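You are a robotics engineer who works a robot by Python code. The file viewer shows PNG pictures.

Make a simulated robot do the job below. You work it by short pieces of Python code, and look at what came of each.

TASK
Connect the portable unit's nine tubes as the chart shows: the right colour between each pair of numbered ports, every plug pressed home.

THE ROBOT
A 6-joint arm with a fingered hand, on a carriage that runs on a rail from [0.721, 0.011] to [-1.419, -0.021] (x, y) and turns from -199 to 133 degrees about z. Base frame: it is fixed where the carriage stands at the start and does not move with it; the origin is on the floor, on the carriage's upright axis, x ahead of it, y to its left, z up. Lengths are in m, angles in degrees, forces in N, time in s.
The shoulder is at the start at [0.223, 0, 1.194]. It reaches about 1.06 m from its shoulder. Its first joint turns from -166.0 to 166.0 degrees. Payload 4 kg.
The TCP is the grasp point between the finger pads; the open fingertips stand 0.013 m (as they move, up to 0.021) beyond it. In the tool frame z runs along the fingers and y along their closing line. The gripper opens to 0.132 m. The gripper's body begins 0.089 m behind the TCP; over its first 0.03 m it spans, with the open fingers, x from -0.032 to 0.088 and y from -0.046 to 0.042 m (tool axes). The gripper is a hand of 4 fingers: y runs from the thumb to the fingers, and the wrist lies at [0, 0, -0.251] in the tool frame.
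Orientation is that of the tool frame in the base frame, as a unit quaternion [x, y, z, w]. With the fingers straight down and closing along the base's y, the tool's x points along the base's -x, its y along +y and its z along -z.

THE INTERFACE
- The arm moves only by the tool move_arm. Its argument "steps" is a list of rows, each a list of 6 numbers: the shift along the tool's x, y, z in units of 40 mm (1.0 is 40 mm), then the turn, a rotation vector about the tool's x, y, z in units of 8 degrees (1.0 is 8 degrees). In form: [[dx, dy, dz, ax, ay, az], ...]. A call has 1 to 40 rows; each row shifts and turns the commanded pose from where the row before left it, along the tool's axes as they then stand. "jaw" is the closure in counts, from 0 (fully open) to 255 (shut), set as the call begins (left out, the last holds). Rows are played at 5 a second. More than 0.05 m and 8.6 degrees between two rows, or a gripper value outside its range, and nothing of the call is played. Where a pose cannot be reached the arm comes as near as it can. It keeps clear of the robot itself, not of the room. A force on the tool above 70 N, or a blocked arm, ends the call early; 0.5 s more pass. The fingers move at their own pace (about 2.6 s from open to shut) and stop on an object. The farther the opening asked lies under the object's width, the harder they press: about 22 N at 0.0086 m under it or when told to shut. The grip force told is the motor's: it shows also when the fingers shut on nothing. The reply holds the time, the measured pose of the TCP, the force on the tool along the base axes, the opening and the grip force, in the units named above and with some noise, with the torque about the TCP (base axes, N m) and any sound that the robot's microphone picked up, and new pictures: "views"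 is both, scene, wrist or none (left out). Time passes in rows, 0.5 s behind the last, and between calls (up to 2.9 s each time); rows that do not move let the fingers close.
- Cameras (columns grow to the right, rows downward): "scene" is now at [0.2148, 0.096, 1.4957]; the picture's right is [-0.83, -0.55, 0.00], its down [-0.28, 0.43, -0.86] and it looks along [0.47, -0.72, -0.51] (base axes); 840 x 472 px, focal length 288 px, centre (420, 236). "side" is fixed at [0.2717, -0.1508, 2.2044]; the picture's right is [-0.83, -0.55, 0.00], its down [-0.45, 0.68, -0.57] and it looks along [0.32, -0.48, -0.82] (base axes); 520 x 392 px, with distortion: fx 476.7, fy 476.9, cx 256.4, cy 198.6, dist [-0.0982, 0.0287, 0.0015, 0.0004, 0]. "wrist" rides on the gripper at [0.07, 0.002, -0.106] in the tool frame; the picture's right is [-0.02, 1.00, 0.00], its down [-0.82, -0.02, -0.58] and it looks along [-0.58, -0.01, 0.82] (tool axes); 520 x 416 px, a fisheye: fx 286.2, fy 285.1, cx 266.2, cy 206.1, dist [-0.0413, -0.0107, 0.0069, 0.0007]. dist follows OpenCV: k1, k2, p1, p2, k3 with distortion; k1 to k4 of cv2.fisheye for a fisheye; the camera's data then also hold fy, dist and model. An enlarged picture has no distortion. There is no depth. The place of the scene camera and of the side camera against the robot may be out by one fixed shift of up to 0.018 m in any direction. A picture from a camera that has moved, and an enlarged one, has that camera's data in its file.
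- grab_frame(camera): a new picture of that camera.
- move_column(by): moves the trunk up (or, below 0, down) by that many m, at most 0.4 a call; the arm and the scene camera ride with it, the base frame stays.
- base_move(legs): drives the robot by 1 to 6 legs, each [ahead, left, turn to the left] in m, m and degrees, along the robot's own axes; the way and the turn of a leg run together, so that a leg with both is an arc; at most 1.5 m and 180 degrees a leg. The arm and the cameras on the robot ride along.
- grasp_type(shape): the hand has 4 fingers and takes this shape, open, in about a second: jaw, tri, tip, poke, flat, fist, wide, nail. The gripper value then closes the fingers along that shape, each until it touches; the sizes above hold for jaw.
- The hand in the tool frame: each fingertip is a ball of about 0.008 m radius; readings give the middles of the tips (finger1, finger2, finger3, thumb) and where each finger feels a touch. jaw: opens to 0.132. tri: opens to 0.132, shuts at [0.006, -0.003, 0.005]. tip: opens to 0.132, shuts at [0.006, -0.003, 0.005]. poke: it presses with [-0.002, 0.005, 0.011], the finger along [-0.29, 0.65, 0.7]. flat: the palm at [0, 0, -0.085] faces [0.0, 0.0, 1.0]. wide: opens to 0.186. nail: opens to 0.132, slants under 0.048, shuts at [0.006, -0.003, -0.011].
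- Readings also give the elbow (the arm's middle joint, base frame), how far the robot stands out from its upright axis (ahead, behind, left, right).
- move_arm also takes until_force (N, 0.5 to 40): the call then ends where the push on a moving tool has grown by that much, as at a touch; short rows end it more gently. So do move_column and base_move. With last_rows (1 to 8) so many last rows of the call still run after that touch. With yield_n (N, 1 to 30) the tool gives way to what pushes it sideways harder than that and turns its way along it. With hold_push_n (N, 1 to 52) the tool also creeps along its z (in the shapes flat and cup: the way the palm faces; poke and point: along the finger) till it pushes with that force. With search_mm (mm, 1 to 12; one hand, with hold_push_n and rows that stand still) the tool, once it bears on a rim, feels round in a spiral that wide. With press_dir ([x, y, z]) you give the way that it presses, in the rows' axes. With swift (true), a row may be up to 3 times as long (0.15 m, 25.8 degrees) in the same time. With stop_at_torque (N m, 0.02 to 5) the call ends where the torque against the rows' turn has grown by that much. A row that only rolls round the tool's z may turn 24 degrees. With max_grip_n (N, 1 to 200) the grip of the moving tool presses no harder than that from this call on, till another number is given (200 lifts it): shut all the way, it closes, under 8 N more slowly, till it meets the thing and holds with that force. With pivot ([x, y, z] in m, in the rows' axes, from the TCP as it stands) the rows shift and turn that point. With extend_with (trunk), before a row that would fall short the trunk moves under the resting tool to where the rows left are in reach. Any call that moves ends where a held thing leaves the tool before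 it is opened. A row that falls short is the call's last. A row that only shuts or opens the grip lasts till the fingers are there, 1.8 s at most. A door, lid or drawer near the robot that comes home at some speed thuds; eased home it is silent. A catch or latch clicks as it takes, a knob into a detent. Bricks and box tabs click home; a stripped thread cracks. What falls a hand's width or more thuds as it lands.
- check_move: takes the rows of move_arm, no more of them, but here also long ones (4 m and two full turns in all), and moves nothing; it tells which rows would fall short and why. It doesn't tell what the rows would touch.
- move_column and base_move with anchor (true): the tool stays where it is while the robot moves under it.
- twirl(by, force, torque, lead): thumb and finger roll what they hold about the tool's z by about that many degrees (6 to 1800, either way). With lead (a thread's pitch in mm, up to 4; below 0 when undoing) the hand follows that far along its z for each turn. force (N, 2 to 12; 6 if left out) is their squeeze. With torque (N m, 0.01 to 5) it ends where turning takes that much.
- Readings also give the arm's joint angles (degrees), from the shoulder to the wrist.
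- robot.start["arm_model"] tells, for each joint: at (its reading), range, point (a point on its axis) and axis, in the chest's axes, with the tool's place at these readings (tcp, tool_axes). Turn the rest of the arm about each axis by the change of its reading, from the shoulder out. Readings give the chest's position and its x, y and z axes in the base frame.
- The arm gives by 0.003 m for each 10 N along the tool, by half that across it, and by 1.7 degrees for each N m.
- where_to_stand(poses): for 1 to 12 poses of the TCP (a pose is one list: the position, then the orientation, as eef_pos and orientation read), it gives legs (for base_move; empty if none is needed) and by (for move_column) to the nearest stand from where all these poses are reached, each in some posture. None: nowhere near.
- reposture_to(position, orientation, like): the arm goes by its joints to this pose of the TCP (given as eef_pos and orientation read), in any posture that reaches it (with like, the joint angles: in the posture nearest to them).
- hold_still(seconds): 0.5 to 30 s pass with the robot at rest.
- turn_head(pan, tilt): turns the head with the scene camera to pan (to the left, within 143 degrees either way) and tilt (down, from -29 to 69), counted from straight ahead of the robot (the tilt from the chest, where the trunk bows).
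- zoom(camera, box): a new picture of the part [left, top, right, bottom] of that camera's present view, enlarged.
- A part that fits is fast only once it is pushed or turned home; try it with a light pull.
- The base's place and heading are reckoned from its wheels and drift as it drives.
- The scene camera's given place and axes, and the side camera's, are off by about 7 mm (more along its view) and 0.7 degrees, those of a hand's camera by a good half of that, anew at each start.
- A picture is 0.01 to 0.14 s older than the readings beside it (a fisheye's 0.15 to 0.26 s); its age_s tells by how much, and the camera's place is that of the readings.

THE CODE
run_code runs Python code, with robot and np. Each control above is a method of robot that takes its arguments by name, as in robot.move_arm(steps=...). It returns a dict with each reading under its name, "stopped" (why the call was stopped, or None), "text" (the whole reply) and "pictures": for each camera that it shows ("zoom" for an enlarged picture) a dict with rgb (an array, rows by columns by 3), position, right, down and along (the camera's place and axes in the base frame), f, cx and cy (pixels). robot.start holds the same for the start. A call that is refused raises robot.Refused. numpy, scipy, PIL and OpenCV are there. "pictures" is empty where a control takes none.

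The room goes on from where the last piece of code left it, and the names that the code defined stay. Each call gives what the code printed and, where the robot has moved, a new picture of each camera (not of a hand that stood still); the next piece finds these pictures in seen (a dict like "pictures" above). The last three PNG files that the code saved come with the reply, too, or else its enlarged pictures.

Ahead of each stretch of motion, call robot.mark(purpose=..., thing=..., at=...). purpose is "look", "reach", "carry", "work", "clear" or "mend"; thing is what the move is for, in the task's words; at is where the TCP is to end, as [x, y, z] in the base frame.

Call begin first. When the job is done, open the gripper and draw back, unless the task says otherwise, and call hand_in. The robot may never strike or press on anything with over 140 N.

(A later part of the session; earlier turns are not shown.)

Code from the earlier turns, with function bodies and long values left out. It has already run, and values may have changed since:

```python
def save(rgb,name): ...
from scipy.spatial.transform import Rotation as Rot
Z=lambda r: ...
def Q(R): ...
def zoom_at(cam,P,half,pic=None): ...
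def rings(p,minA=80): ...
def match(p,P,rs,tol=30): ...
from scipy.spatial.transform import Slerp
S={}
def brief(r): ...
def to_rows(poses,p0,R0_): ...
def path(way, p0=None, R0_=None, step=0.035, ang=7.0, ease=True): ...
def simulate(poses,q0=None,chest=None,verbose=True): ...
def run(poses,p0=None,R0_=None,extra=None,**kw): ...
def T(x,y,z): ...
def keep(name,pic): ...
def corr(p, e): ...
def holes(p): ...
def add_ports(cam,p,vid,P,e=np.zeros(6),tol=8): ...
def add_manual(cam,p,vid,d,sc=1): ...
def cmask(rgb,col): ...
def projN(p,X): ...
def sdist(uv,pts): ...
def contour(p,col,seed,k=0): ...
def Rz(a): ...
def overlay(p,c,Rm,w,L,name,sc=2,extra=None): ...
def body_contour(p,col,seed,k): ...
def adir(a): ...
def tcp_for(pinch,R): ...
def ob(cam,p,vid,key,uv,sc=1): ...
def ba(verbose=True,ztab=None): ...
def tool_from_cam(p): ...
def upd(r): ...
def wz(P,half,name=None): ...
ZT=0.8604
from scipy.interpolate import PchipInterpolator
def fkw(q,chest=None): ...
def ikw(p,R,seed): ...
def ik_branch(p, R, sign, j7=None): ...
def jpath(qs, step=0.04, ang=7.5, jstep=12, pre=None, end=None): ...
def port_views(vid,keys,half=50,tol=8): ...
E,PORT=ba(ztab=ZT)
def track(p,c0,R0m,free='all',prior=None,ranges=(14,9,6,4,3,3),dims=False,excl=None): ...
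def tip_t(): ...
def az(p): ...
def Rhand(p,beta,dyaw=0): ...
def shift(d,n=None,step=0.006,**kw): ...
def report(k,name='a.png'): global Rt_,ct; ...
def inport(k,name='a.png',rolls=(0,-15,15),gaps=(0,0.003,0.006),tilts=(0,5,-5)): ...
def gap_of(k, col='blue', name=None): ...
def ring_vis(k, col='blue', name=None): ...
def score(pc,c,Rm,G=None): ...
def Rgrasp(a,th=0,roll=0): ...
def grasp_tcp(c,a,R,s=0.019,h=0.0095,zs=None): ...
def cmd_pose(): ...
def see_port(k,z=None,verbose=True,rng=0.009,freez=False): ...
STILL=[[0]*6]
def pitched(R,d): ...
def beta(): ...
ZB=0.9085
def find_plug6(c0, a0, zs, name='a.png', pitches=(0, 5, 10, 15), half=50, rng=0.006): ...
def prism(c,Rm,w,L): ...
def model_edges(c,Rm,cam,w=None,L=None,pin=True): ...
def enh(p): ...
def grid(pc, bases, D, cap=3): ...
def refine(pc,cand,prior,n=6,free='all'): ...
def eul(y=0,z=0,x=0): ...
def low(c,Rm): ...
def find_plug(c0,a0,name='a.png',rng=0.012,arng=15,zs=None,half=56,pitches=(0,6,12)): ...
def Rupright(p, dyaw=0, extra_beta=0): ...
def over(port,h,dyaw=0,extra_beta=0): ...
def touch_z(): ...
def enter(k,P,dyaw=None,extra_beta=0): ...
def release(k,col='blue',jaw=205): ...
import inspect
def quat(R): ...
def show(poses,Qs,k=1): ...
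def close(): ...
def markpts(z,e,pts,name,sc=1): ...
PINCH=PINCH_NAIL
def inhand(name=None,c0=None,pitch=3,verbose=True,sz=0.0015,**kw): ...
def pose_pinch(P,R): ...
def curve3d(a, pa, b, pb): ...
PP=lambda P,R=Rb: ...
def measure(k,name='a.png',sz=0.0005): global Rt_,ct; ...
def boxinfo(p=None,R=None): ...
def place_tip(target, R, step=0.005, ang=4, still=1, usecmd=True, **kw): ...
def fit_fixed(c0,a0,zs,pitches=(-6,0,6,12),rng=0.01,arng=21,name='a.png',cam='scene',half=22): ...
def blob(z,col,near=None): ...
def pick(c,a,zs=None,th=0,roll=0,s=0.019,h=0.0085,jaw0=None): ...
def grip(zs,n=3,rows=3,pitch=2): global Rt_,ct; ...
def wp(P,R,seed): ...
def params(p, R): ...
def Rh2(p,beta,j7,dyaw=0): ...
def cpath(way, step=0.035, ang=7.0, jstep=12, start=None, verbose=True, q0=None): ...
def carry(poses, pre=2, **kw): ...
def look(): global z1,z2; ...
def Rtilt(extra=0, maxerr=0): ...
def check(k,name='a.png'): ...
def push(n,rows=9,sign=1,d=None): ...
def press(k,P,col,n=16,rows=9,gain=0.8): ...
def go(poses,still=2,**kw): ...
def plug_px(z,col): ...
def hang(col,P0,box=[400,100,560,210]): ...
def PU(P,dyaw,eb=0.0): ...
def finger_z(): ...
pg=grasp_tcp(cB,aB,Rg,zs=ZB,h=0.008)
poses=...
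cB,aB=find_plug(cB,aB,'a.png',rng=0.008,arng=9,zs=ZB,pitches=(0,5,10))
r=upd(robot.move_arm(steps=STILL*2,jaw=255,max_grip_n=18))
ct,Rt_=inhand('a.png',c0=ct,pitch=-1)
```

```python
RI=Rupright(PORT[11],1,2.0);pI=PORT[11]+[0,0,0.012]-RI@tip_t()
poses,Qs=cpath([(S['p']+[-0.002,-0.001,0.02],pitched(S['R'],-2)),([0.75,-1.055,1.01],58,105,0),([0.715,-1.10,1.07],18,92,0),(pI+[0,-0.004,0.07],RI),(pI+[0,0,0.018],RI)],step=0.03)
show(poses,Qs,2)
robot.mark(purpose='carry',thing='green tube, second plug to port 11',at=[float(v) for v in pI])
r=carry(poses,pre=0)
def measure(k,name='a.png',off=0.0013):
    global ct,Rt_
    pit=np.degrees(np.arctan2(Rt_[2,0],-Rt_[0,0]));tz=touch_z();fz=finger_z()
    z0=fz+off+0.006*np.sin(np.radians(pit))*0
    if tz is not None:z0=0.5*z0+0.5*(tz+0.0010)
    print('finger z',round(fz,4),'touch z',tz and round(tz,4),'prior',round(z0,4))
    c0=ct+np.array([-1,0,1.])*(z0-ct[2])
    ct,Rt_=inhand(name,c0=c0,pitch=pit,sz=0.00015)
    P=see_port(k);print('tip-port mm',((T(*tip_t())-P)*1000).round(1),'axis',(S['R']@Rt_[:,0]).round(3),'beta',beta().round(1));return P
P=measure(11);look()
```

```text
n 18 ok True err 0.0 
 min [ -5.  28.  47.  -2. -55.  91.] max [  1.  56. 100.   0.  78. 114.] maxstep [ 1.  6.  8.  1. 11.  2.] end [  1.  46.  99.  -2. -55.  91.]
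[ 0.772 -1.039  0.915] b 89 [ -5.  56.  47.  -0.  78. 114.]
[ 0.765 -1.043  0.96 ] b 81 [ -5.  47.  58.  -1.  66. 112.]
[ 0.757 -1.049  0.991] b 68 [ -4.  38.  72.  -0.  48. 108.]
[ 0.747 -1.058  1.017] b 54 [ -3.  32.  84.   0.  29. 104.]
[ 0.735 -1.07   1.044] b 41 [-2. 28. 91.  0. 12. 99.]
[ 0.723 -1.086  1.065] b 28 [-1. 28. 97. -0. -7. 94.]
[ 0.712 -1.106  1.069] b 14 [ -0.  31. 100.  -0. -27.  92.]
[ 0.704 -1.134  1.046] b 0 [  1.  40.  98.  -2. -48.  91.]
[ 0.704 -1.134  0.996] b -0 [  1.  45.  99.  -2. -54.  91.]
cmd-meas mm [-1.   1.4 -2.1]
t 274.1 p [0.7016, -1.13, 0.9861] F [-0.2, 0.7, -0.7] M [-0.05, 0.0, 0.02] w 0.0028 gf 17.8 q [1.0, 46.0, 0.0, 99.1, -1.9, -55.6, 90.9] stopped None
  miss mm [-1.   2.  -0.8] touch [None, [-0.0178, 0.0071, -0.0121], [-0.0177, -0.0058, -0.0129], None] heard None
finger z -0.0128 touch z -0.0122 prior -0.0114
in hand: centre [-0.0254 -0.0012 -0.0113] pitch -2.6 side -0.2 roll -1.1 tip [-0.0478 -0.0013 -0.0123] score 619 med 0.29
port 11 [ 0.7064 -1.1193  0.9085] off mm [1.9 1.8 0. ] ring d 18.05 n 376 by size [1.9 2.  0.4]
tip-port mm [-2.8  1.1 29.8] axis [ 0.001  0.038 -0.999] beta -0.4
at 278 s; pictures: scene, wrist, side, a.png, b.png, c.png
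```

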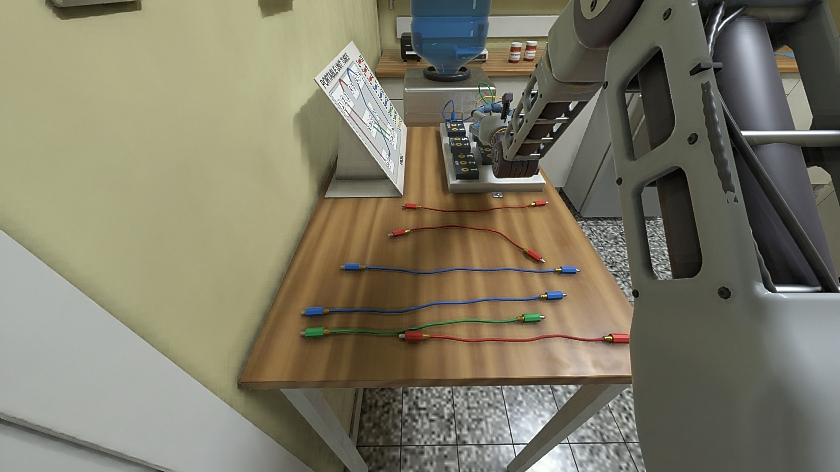

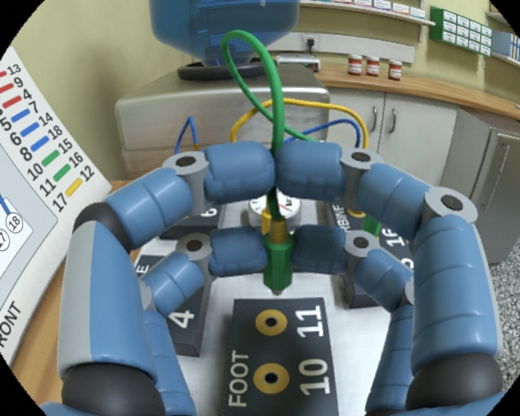

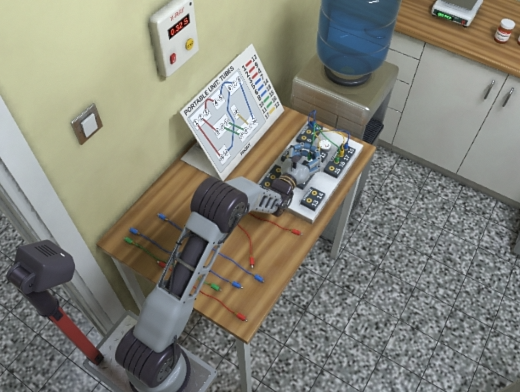

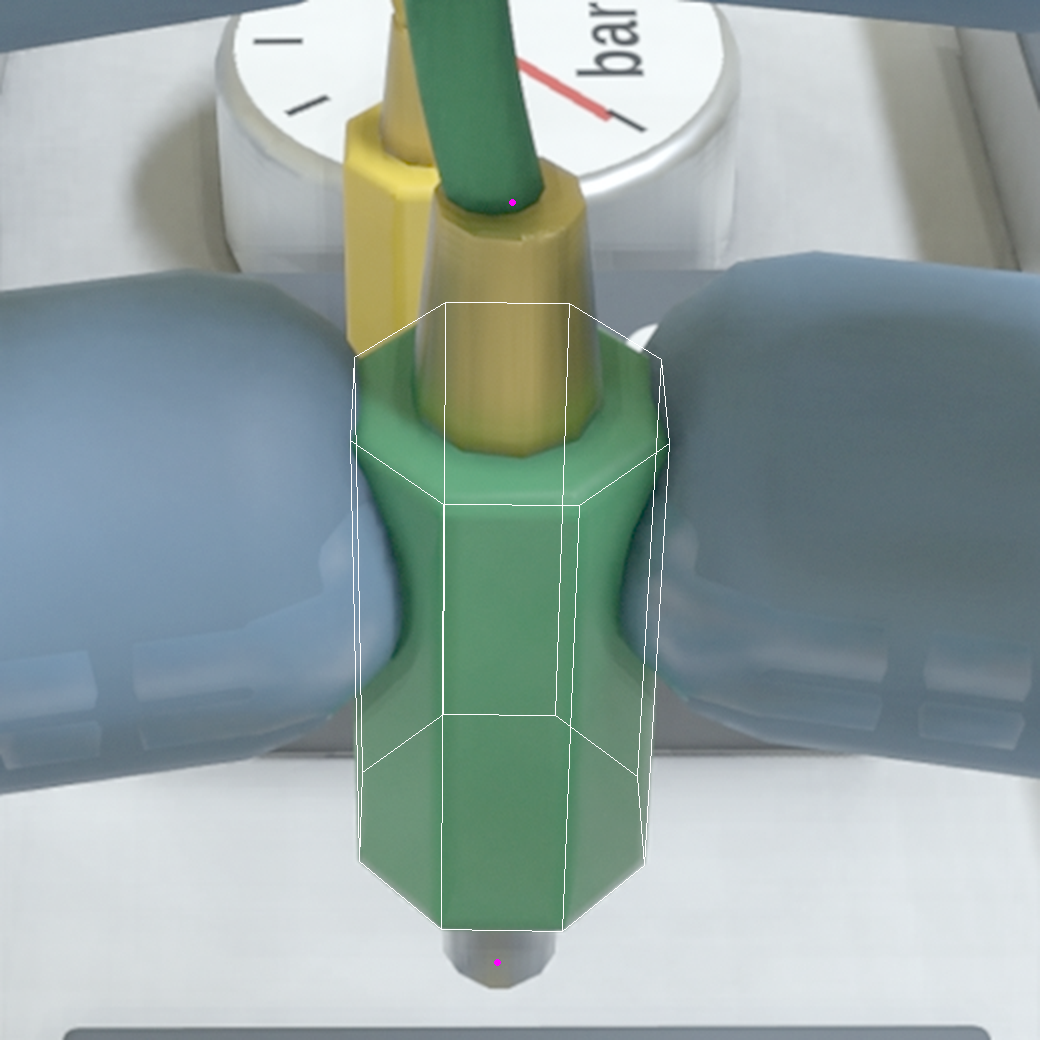

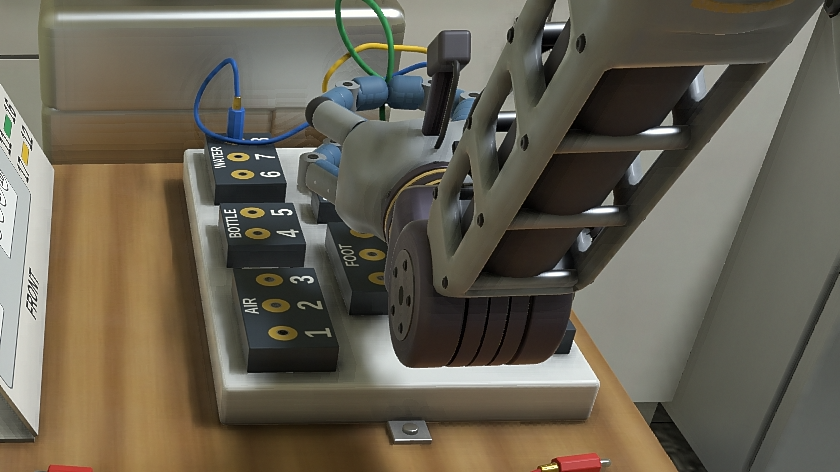

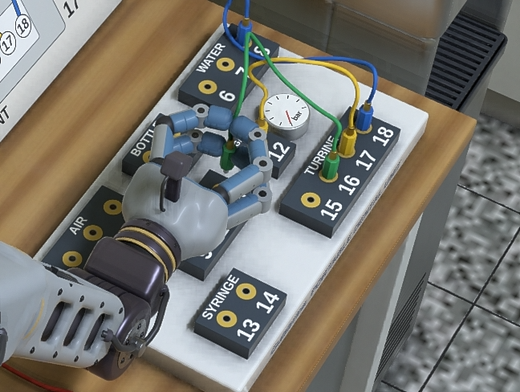

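```python
PORT[11]=P.copy()
r=place_tip(P+[0,0,0.002],Rtilt(2.8),step=0.008,still=2)
P=check(11);boxinfo()
```

```text
from commanded pose [ 0.5 -2.3  0.6]
t 282.1 p [0.7055, -1.1323, 0.9576] F [-0.1, 0.6, 0.0] M [-0.02, 0.01, -0.02] w 0.0028 gf 17.7 q [0.7, 48.8, 0.0, 98.4, -1.6, -57.2, 90.7] stopped None
  miss mm [-0.7 -1.3 -0.5] deg [-0.05 -0.14 -0.13]
port 11 [ 0.7057 -1.1208  0.9085] off mm [-0.7 -1.5  0. ] ring d 18.08 n 327 by size [-0.7 -1.1  0.5]
tip-port mm [0.1 0.1 1.5] axis [ 0.001  0.048 -0.999] beta 0.1
box bottom corners [[0.7096, -1.0279, 0.9051], [0.7089, -0.9969, 0.9051], [0.6956, -1.0281, 0.9051], [0.6949, -0.9972, 0.9052]]
at 282 s; pictures: scene, wrist, side, a.png
```

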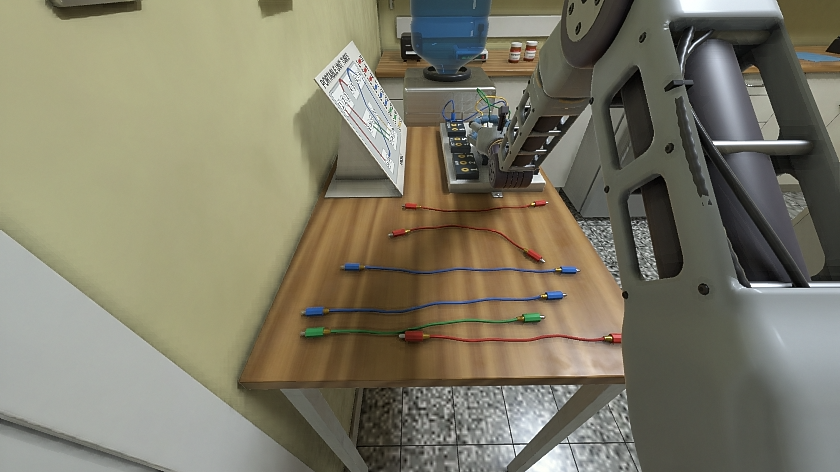

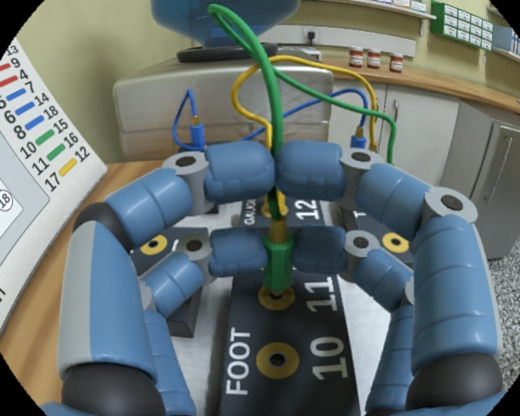

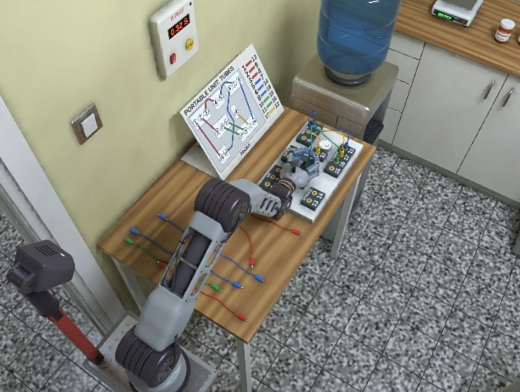

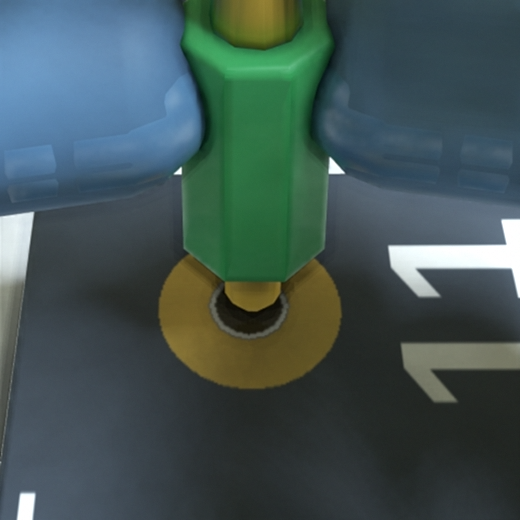

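```python
PORT[11]=P.copy()
r=press(11,P,'green',gain=0.5);boxinfo()
if r.get('heard')=='snap':
    release(11,'green',jaw=214)
    tB=Z(robot.zoom(camera='scene',box=[290,185,650,360]));save(tB['rgb'],'b.png')
```

```text
t 284.4 p [0.7067, -1.1335, 0.9442] F [0.2, 3.2, 15.6] M [0.17, 0.07, -0.02] w 0.0023 gf 17.9 q [0.7, 50.6, 0.0, 97.9, -1.5, -58.7, 90.6] stopped None
  mean [0.31, 0.34, 9.79] heard snap
tip-port mm [  0.8   0.3 -12.2] [None, [-0.0184, 0.0074, -0.0126], [-0.0179, -0.0057, -0.0135], None]
box bottom corners [[0.7103, -1.0277, 0.8908], [0.7096, -0.9967, 0.8907], [0.6963, -1.028, 0.8908], [0.6956, -0.997, 0.8907]]
spring mm [0.3 0.1 8.4]
t 284.9 p [0.7065, -1.1333, 0.9448] F [0.6, 1.5, 4.4] M [0.05, -0.01, 0.06] w 0.0023 gf 18.1 q [0.7, 50.3, 0.0, 98.0, -1.5, -58.2, 90.6] stopped None
  moved mm [-1.1 -0.6  0.7] asked [0.2 0.  6.9]
t 286.6 p [0.7065, -1.1332, 0.9448] F [0.3, -0.2, -0.2] M [-0.02, 0.02, -0.01] w 0.0216 gf 0.1 q [0.7, 50.2, 0.0, 98.1, -1.5, -58.2, 90.6] stopped None
heard None
ring showing mm 3.62 [3.7 3.3 3.5 3.6 3.6 3.5 3.2]
at 287 s; pictures: scene, wrist, side, a.png, b.png
```

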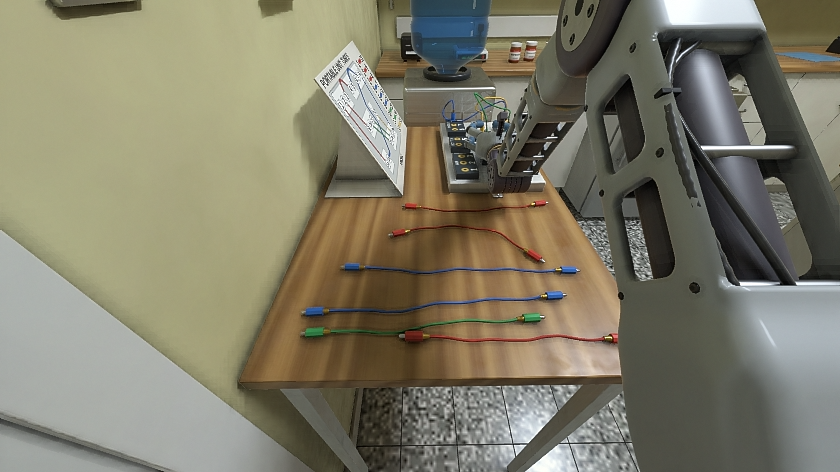

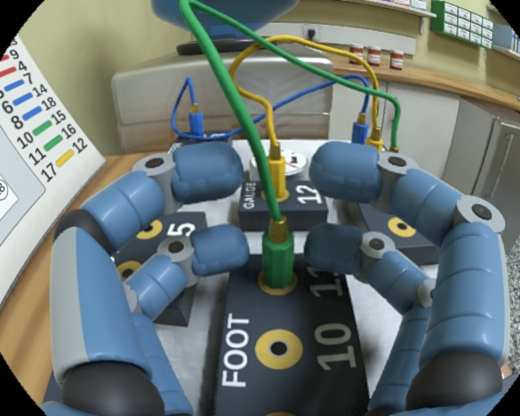

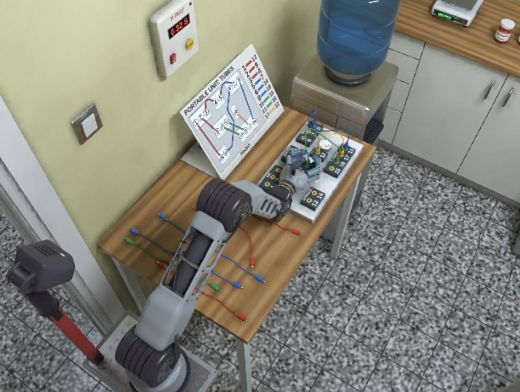

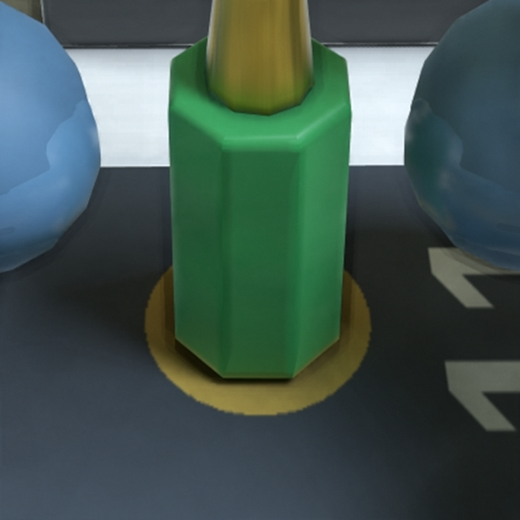

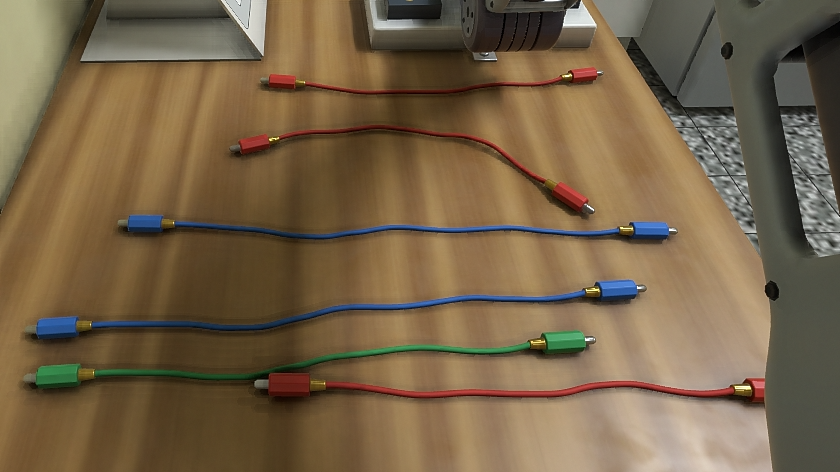

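```python
cG=np.array([0.7135,-0.584,ZT+0.0065]);aG=181
Rg=Rgrasp(aG,0);pg=grasp_tcp(cG,aG,Rg,h=0.008)
poses,Qs=cpath([(T(0.016,0,-0.03),S['R']),([0.71,-1.02,1.015],18,85,0),([0.72,-0.80,1.01],60,40,0),([0.733,-0.63,0.95],85,12,0),(pg+[0,0,0.04],Rg)],step=0.04,ang=7.5)
show(poses,Qs,2)
c=robot.check_move(steps=to_rows(poses+[(pg,Rg)],S['p'],S['R']));print(c['text'][:700])
```

```text
n 22 ok True err 0.0 
 min [ -7.  -4.  98.  -2. -61.   7.] max [  1.  50. 145.   0.  41.  91.] maxstep [ 1.  7.  6.  1. 11.  6.] end [ -7.  -1. 145.   0.  36.   7.]
[ 0.704 -1.123  0.95 ] b 0 [  1.  49. 100.  -1. -59.  91.]
[ 0.706 -1.069  0.987] b 5 [  1.  38. 111.  -1. -55.  89.]
[ 0.71  -1.017  1.015] b 19 [ -0.  26. 117.  -0. -34.  85.]
[ 0.713 -0.959  1.015] b 30 [ -0.  17. 121.  -0. -18.  76.]
[ 0.715 -0.911  1.014] b 40 [ -1.  12. 123.  -0.  -5.  66.]
[ 0.717 -0.866  1.013] b 48 [ -1.   7. 124.   0.   7.  54.]
[ 0.719 -0.817  1.011] b 57 [ -1.   3. 125.   0.  19.  43.]
[ 0.723 -0.76   1.004] b 66 [ -2.  -0. 127.   0.  30.  33.]
[ 0.727 -0.7    0.985] b 76 [ -3.  -3. 131.   0.  37.  23.]
[ 0.732 -0.636  0.954] b 84 [ -5.  -4. 137.   0.  41.  13.]
[ 0.737 -0.592  0.907] b 89 [ -7.  -2. 143.   0.  38.   7.]
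every row is in reach
fingertips at the last pose, as now bent (base frame): [[0.756, -0.603, 0.868], [0.72, -0.603, 0.868], [0.719, -0.566, 0.868], [0.756, -0.565, 0.867]]
at 287 s; pictures: scene, wrist, side
```

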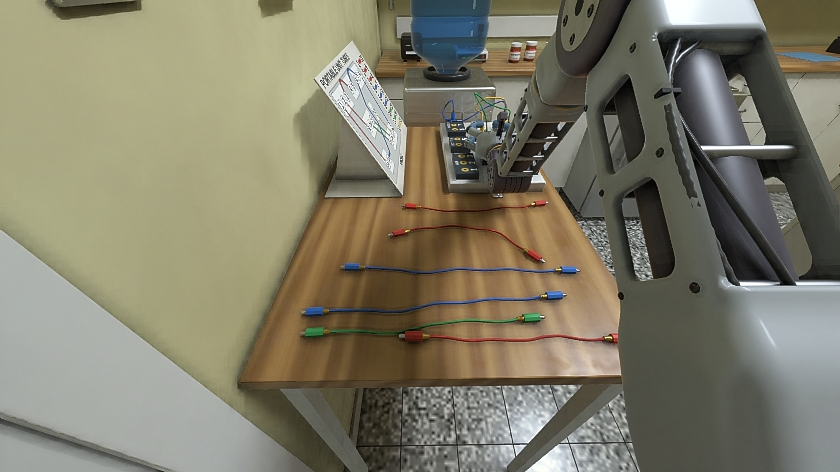

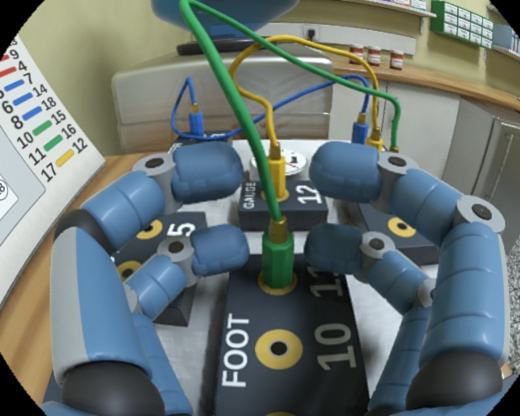

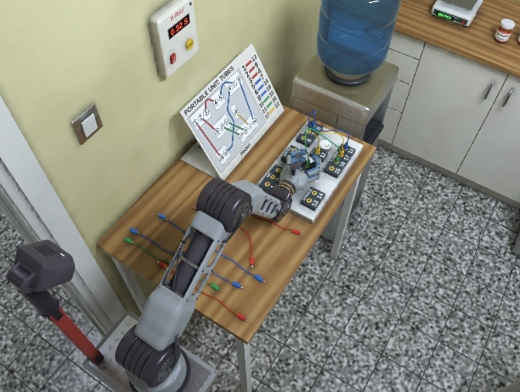

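```python
am=robot.start['arm_model']
try:print([j['range'] for j in am['joints']])
except Exception as e:print(str(am)[:900])
print(ikw(pg,Rg,Qs[-1]))
robot.mark(purpose='reach',thing='green tube for 10-15, first plug',at=[float(v) for v in pg])
r=go(poses,jaw=218);print(S['chest'][0])
cG,aG=find_plug(cG,aG,'a.png',rng=0.008,arng=9,pitches=(0,))
```

```text
{'at': [83.11, 19.06, 0.0, 107.05, -0.51, 53.88, -172.46], 'range': [[-164.0, 164.0], [-84.0, 118.0], [0.0, 0.0], [2.0, 147.0], [-164.0, 164.0], [-115.0, 115.0], [-172.0, 172.0]], 'point': [[0.0, 0.0, -0.1625], [0.0, 0.0, 0.0], [0.005, -0.0412, 0.1202], [0.0211, -0.175, 0.3877], [0.0356, -0.295, 0.3491], [0.0604, -0.5, 0.1985], [0.0599, -0.5001, 0.1285]], 'axis': [[0.0, 0.0, -1.0], [0.9928, 0.1199, 0.0], [0.0, 0.0, 0.0], [0.9928, 0.1199, 0.0], [0.0969, -0.8021, -0.5893], [0.9921, 0.1252, -0.0072], [-0.0072, -0.001, -1.0]], 'slides': [False, False, False, False, False, False, False], 'tcp': [0.0586, -0.5003, -0.0529], 'tool_axes': [[-1.0, 0.0061, 0.0072], [0.0061, 1.0, -0.001], [-0.0072, -0.001, -1.0]]}
IK trouble [ -7.   5. 147.   0.  28.   7.] 0.0
[ -6.8611   5.2158 146.9888   0.0039  27.793    6.5334]
from commanded pose [ 0.6  0.1 -1.9]
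t 291.6 p [0.737, -0.5826, 0.8998] F [1.0, 0.2, 0.4] M [0.0, 0.02, 0.01] w 0.0194 gf 0.0 q [-6.7, -1.2, 0.0, 144.5, -0.2, 37.0, 6.5] stopped None
  miss mm [-2.5  1.7  3. ] deg [0.29 0.18 0.01]
[ 0.7    -0.2984  1.0041]
plug at [ 0.7136 -0.5856  0.8672] a 184.9 pin down -1.0 score 566 med 0.22 in tool [-0.0218  0.002   0.0333]
at 292 s; pictures: scene, wrist, side, a.png
```

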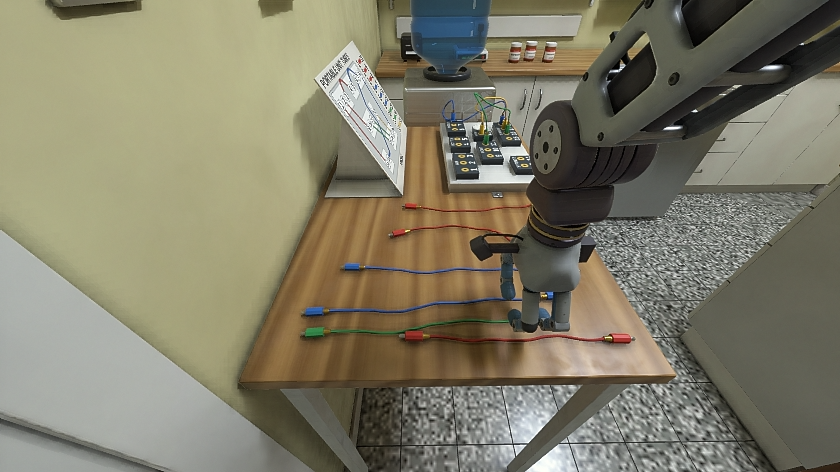

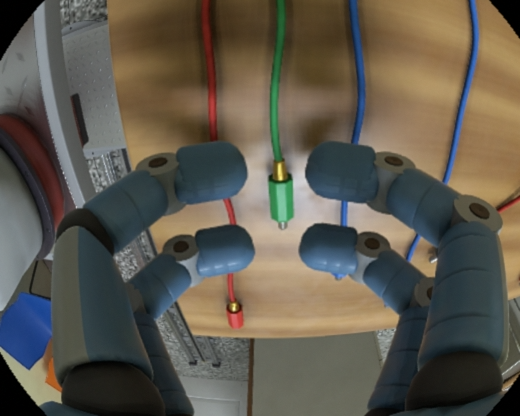

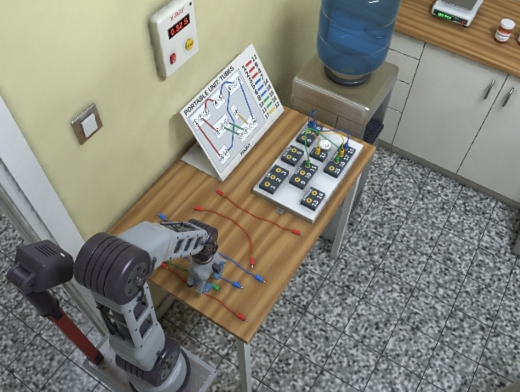

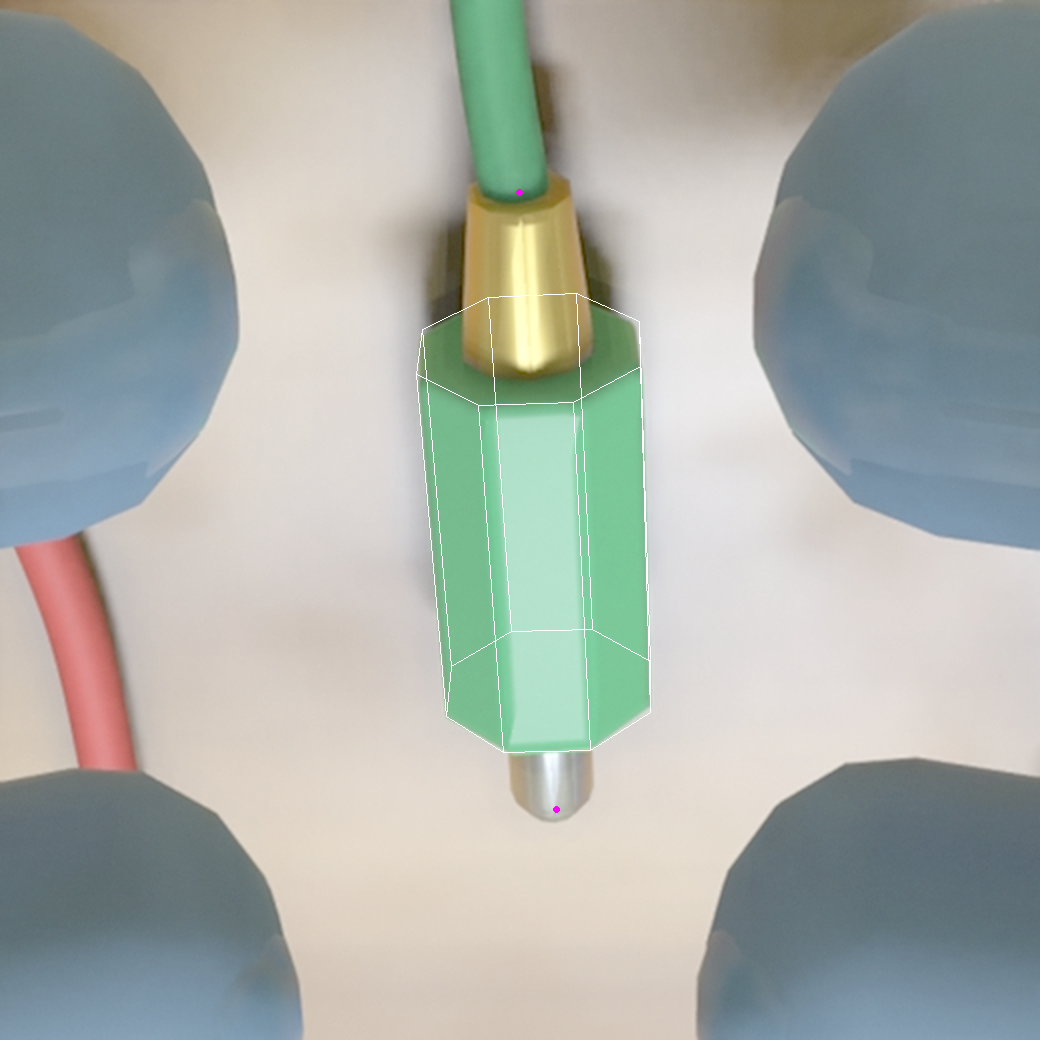

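```python
r=pick(cG,aG,h=0.0082,roll=-1.5,s=0.019,jaw0=220)
grip(ZT,n=3,rows=2,pitch=-1)
```

```text
from commanded pose [ 1.4 -1.5 -1.3]
t 293.0 p [0.7374, -0.586, 0.8579] F [0.0, -0.5, -0.3] M [-0.04, 0.01, -0.03] w 0.0185 gf 0.0 q [-7.0, 5.8, 0.0, 146.3, -0.1, 29.3, 2.8] stopped None
  miss mm [-1.   0.4  0.2] deg [-0.22  0.13 -0.05]
pinch height 0.0084 plug in tool [-0.0236 -0.0009 -0.0094] [[0.0174, 0.0187, -0.0029], None, None, None]
t 293.8 p [0.7374, -0.5861, 0.8576] F [-0.6, -0.6, 3.1] M [-0.04, 0.01, 0.02] w 0.0183 gf 0.2 q [-6.9, 5.8, 0.0, 146.3, -0.1, 29.2, 2.8] stopped None
pinch height 0.0081 [[0.018, 0.0167, -0.0033], [-0.0185, 0.0172, -0.003], None, [0.0155, -0.0141, -0.0026]]
t 295.3 p [0.7374, -0.5862, 0.8575] F [0.2, -0.4, 2.6] M [-0.01, -0.02, -0.03] w 0.0042 gf 4.8 q [-6.9, 5.8, 0.0, 146.2, 0.0, 29.2, 2.7] stopped None
pinch height 0.008 [[0.0177, 0.0068, -0.0112], [-0.0184, 0.0136, -0.0105], [-0.018, -0.0124, -0.0102], [0.0188, -0.0079, -0.0117]] [[0.018, 0.0071, -0.0022], [-0.0183, 0.006, -0.011], [-0.019, -0.0061, -0.0109], [0.0181, -0.0059, -0.0031]]
in hand: centre [-0.0235 -0.0017 -0.0096] pitch 0.3 side -1.1 roll 1.6 tip [-0.046  -0.0021 -0.0095] score 705 med 0.33
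touch z -0.011489999999999998
at 295 s; pictures: scene, wrist, side, a.png
```

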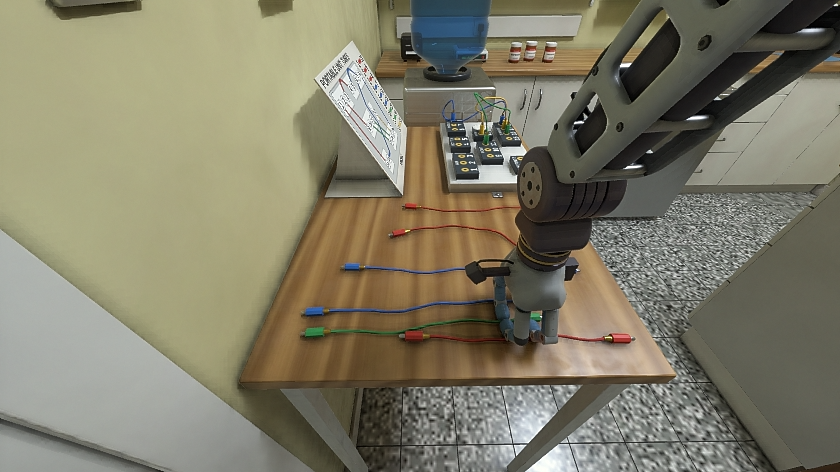

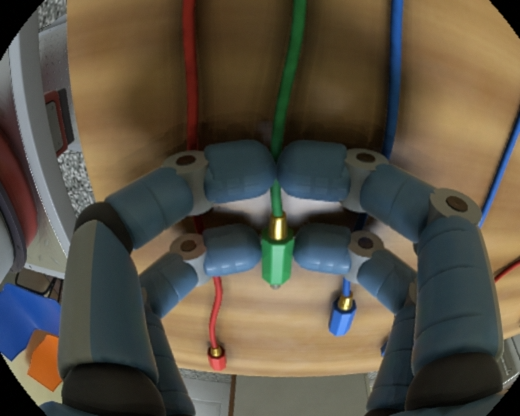

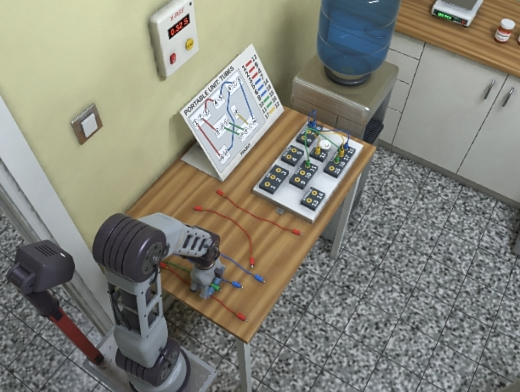

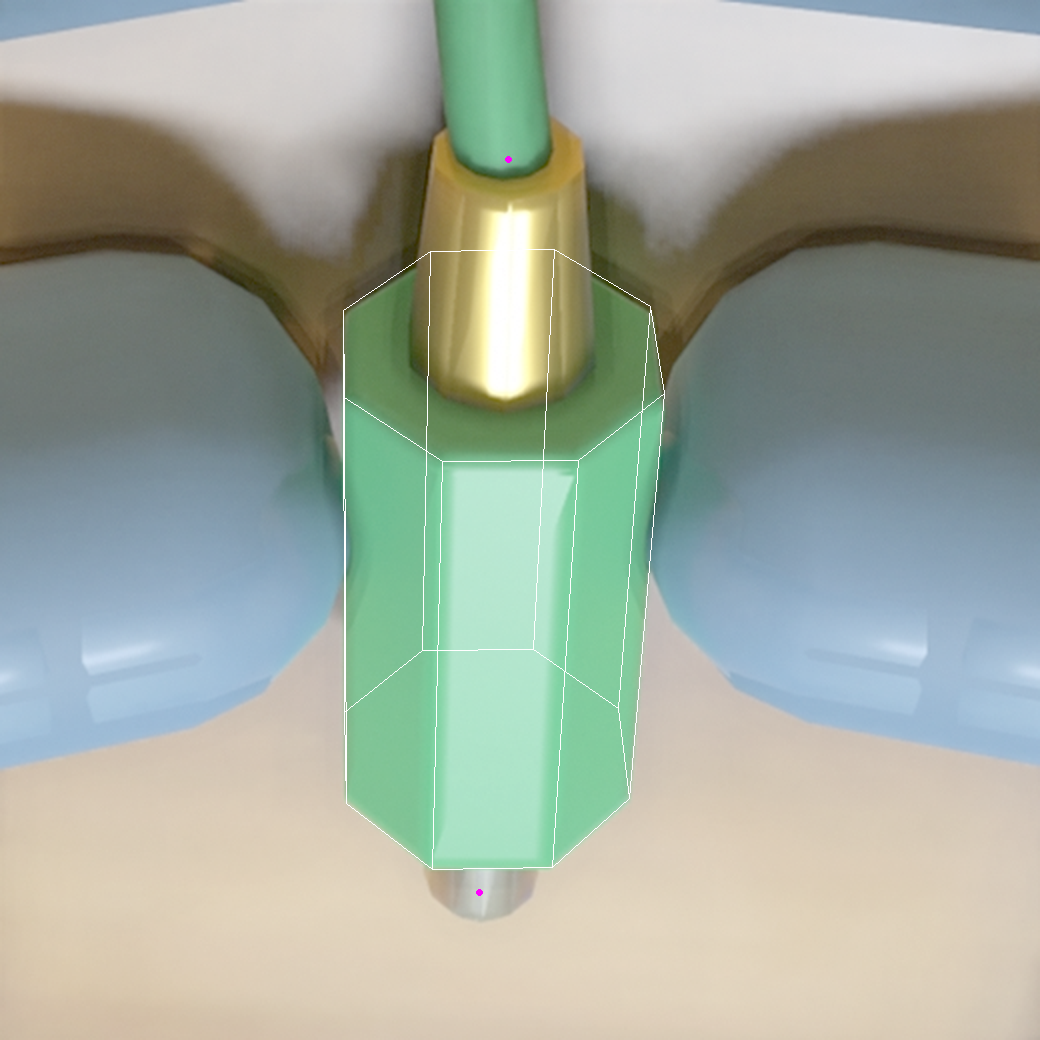

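```python
src=inspect.getsource(cpath).replace("def cpath(way,step=0.035,ang=7.0,jstep=12,start=None,verbose=True,q0=None):","def cpath(way,step=0.035,ang=7.0,jstep=12,start=None,verbose=True,q0=None,ramp=0):")
src=src.replace("    ss=np.clip(np.interp(np.cumsum(w)","    if ramp:w=np.r_[0.3,0.7,np.ones(max(int(np.ceil(c[-1]-1-ramp/2)),0)),(np.arange(ramp,0,-1)-0.5)/ramp]\n    ss=np.clip(np.interp(np.cumsum(w)")
exec(src)
PORT[15]=np.array([0.6295,-1.157,ZB])
RI=Rupright(PORT[15],38,0);pI=PORT[15]+[0,0,0.012]-RI@tip_t()
PH=np.array([0.726,-0.962,1.175]);RH=Rupright(PH,18,-2)
poses,Qs=cpath([(S['p']+[0,-0.003,0.02],S['R']),([0.755,-0.62,1.02],84,3,0),([0.765,-0.70,1.16],62,6,0),([0.75,-0.82,1.205],30,36,0),([0.735,-0.915,1.2],6,74,3),(pose_pinch(PH,RH),RH)],step=0.03,ang=7,ramp=5)
show(poses,Qs,2)
c=robot.check_move(steps=to_rows(poses,S['p'],S['R']));print(c['text'][:400])
```

```text
n 31 ok True err 0.0 
 min [ -9. -17. 119. -37. -50.   3.] max [  8.  13. 146.   8.  56. 116.] maxstep [ 3.  4.  3. 13.  7. 18.] end [  8.  13. 119. -37. -50. 116.]
[ 0.737 -0.586  0.866] b 89 [ -7.   5. 146.  -0.  31.   3.]
[ 0.74  -0.594  0.916] b 89 [ -7.  -2. 141.  -0.  41.   3.]
[ 0.749 -0.607  0.973] b 87 [ -8.  -8. 137.  -0.  49.   3.]
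[ 0.756 -0.623  1.03 ] b 83 [ -9. -12. 131.   0.  54.   3.]
[ 0.76  -0.646  1.084] b 77 [ -9. -15. 125.   0.  56.   4.]
[ 0.764 -0.677  1.136] b 68 [ -9. -17. 121.   0.  54.   5.]
[ 0.764 -0.719  1.172] b 57 [ -8. -17. 119.   0.  45.   8.]
[ 0.76  -0.757  1.19 ] b 47 [ -7. -17. 120.   0.  33.  17.]
[ 0.755 -0.79   1.201] b 38 [ -6. -16. 122.   0.  21.  27.]
[ 0.75  -0.823  1.205] b 29 [ -5. -13. 124.   0.   8.  37.]
[ 0.745 -0.852  1.204] b 21 [ -4. -10. 127.  -5.  -6.  53.]
[ 0.74  -0.879  1.203] b 14 [ -2.  -6. 128.  -6. -18.  65.]
[ 0.736 -0.909  1.2  ] b 7 [ -1.   0. 127.  -9. -31.  79.]
[ 0.731 -0.945  1.197] b 1 [  4.   7. 124. -23. -42.  99.]
[ 0.729 -0.965  1.194] b -1 [  7.  12. 120. -34. -48. 112.]
[ 0.729 -0.972  1.193] b -2 [  8.  13. 119. -37. -50. 116.]
every row is in reach
fingertips at the last pose, as now bent (base frame): [[0.72, -0.964, 1.209], [0.714, -0.967, 1.173], [0.738, -0.959, 1.173], [0.734, -0.959, 1.21]]
at 295 s; pictures: scene, wrist, side
```

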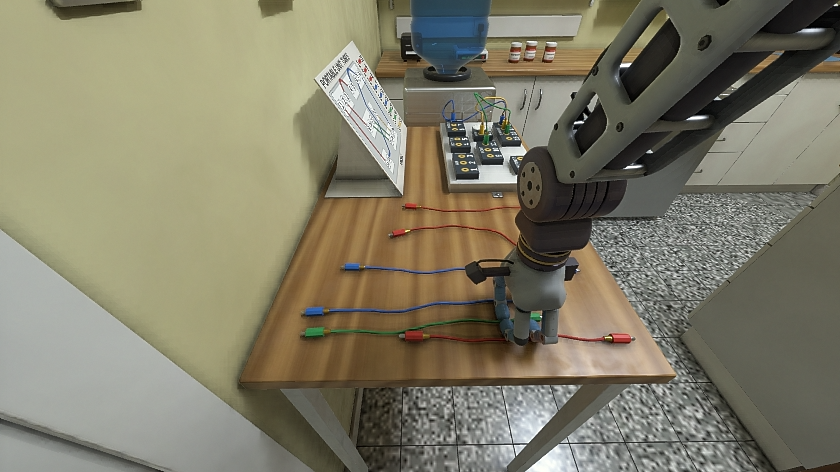

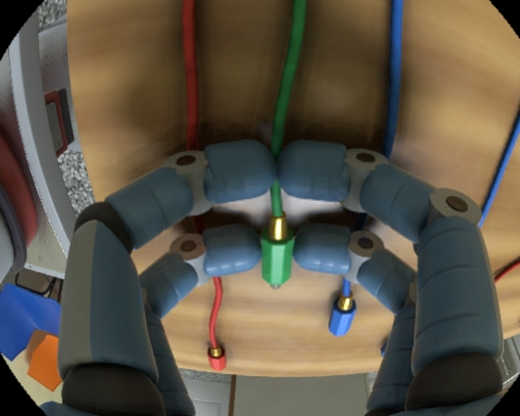

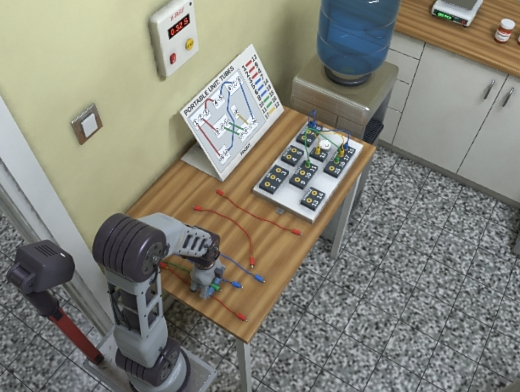

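```python
def slow(poses,wf,start=None):
    # stretch the rows by the factor wf(p) (>=1), smoothly
    P=[start or (S['p'],S['R'])]+list(poses);w=np.array([wf(0.5*(P[i][0]+P[i+1][0])) for i in range(len(poses))]);t=np.r_[0,np.cumsum(w)]
    n=int(np.ceil(t[-1]));u=PchipInterpolator(t,np.arange(len(P)))(np.linspace(0,t[-1],n+1)[1:]);u=np.clip(u,0,len(P)-1)
    cs=PchipInterpolator(np.arange(len(P)),np.array([p for p,_ in P]));sl=Slerp(np.arange(len(P)),Rot.from_matrix(np.array([R for _,R in P])))
    return list(zip(cs(u),sl(u).as_matrix()))
ps=slow(poses,lambda p:1+1.4*np.exp(-((p[2]-1.135)/0.04)**2));print(len(ps));simulate(ps)
robot.mark(purpose='carry',thing='green tube, first plug to port 15',at=[float(v) for v in pI])
r=carry(ps,pre=2,jaw=255,max_grip_n=18)
X,z1,z3=hang('green',[0.765,-0.97,0.95],[420,140,520,200]);save(z1['rgb'],'b.png');print(T(*PINCH))
```

```text
38
n 38 ok True err 0.0 
 min [ -9. -17. 119. -37. -50.   3.] max [  8.  13. 146.   2.  56. 116.] maxstep [ 2.  3.  3. 19.  6. 24.] end [  8.  13. 119. -37. -50. 116.]
cmd-meas mm [ 1.   0.3 -1. ]
t 304.3 p [0.7306, -0.9722, 1.1918] F [0.0, -0.4, -1.3] M [0.01, 0.04, 0.03] w 0.0021 gf 18.6 q [8.0, 13.2, 0.0, 119.1, -36.7, -50.4, 115.2] stopped None
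  miss mm [ 0.1  0.3 -1.9] touch [None, [-0.0178, 0.0067, -0.0119], [-0.0183, -0.0055, -0.0121], None] heard None
hanging plug [ 0.7568 -0.9902  0.9373] [0.0004, 0.0004]
[ 0.7261 -0.9617  1.1731]
at 304 s; pictures: scene, wrist, side, b.png
```

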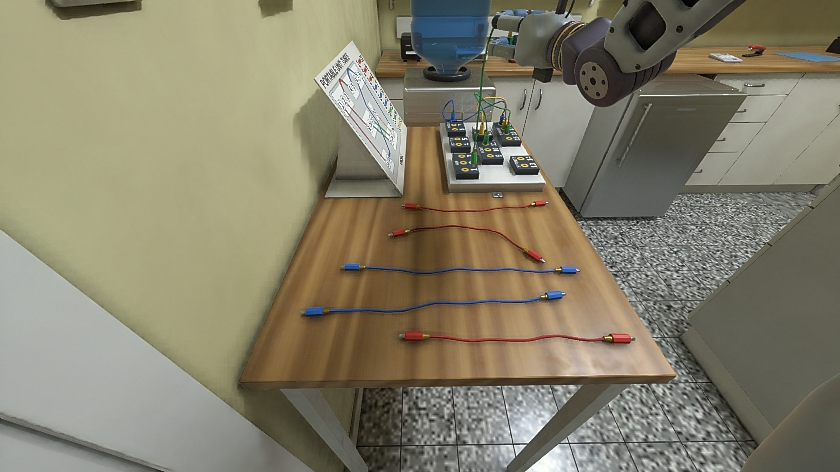

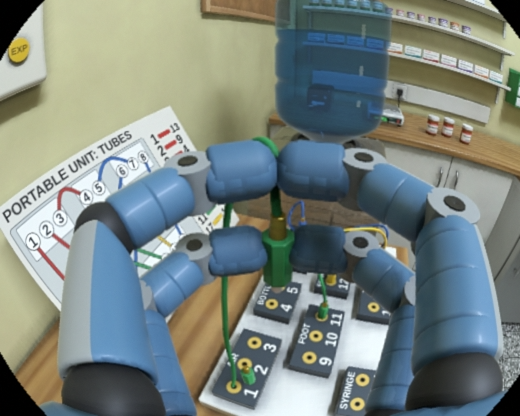

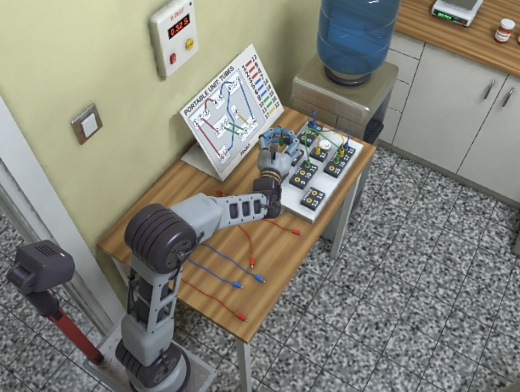

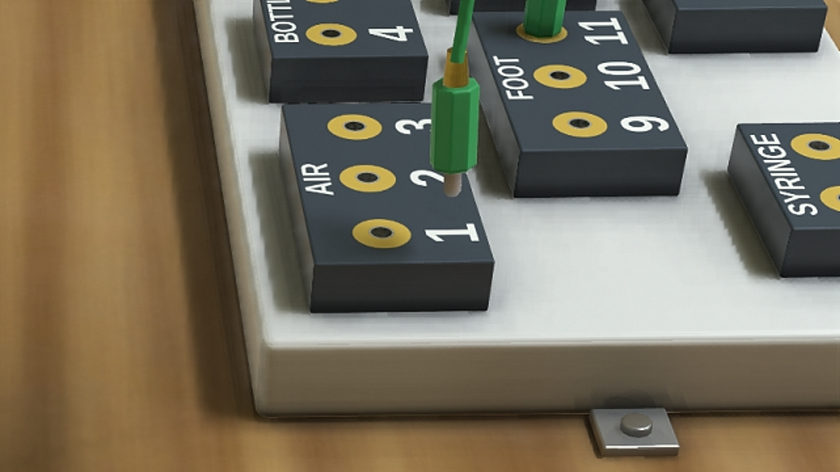

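```python
X,z1,z3=hang('green',[0.765,-0.97,0.95],[420,140,520,200])
ct,Rt_=inhand(None,c0=ct+np.array([-1,0,1.])*(finger_z()+0.0013-ct[2]),pitch=-2,sz=0.0002)
RI=Rupright(PORT[15],38,2.0);pI=PORT[15]+[0,0,0.012]-RI@tip_t()
R0h=S['R'].copy();P0=T(*PINCH)
ps=[(pose_pinch(P0+d,R0h),R0h) for d in ([0.002,0,-0.002],[0.005,0,-0.008],[0.007,0,-0.016])]
ps+=cpath([PU([0.718,-1.0,1.146],22),PU([0.686,-1.06,1.113],28),PU([0.652,-1.12,1.05],34),(pI+[0,0.003,0.018],RI)],start=ps[-1],step=0.022,q0=S['q'],verbose=False)[0]
simulate(ps)
r=go(ps);print(r.get('touch'))
P=measure(15);look()
```

```text
hanging plug [ 0.7695 -0.9834  0.9525] [0.0031, 0.0031]
in hand: centre [-0.0238 -0.0014 -0.0106] pitch -2.4 side 0.1 roll 2.2 tip [-0.0463 -0.0014 -0.0116] score 665 med 0.27
n 19 ok True err 0.0 
 min [  7.  13.  74. -61. -62. 113.] max [ 18.  57. 120. -35. -50. 131.] maxstep [1. 3. 4. 3. 1. 3.] end [ 18.  57.  74. -61. -62. 131.]
t 314.8 p [0.6386, -1.1645, 0.984] F [-0.4, -0.3, 0.4] M [0.02, 0.0, -0.01] w 0.0018 gf 18.0 q [17.6, 57.2, 0.0, 74.3, -60.7, -62.1, 131.0] stopped None
  miss mm [ 3.9 -0.5  0.3] deg [-0.33 -0.18  0.19]
[None, [-0.0185, 0.0066, -0.0128], [-0.0178, -0.0051, -0.0118], None]
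finger z -0.0121 touch z -0.0125 prior -0.0111
in hand: centre [-0.0232 -0.0014 -0.0111] pitch -2.7 side 0.5 roll 0.9 tip [-0.0456 -0.0012 -0.0122] score 651 med 0.22
port 15 [ 0.6291 -1.1566  0.9085] off mm [-0.4  0.4  0. ] ring d 18.13 n 380 by size [-0.7  0.9  1. ]
tip-port mm [ 3.9  2.3 30.9] axis [-0.024  0.024 -0.999] beta -0.8
at 319 s; pictures: scene, wrist, side, a.png, b.png, c.png
```

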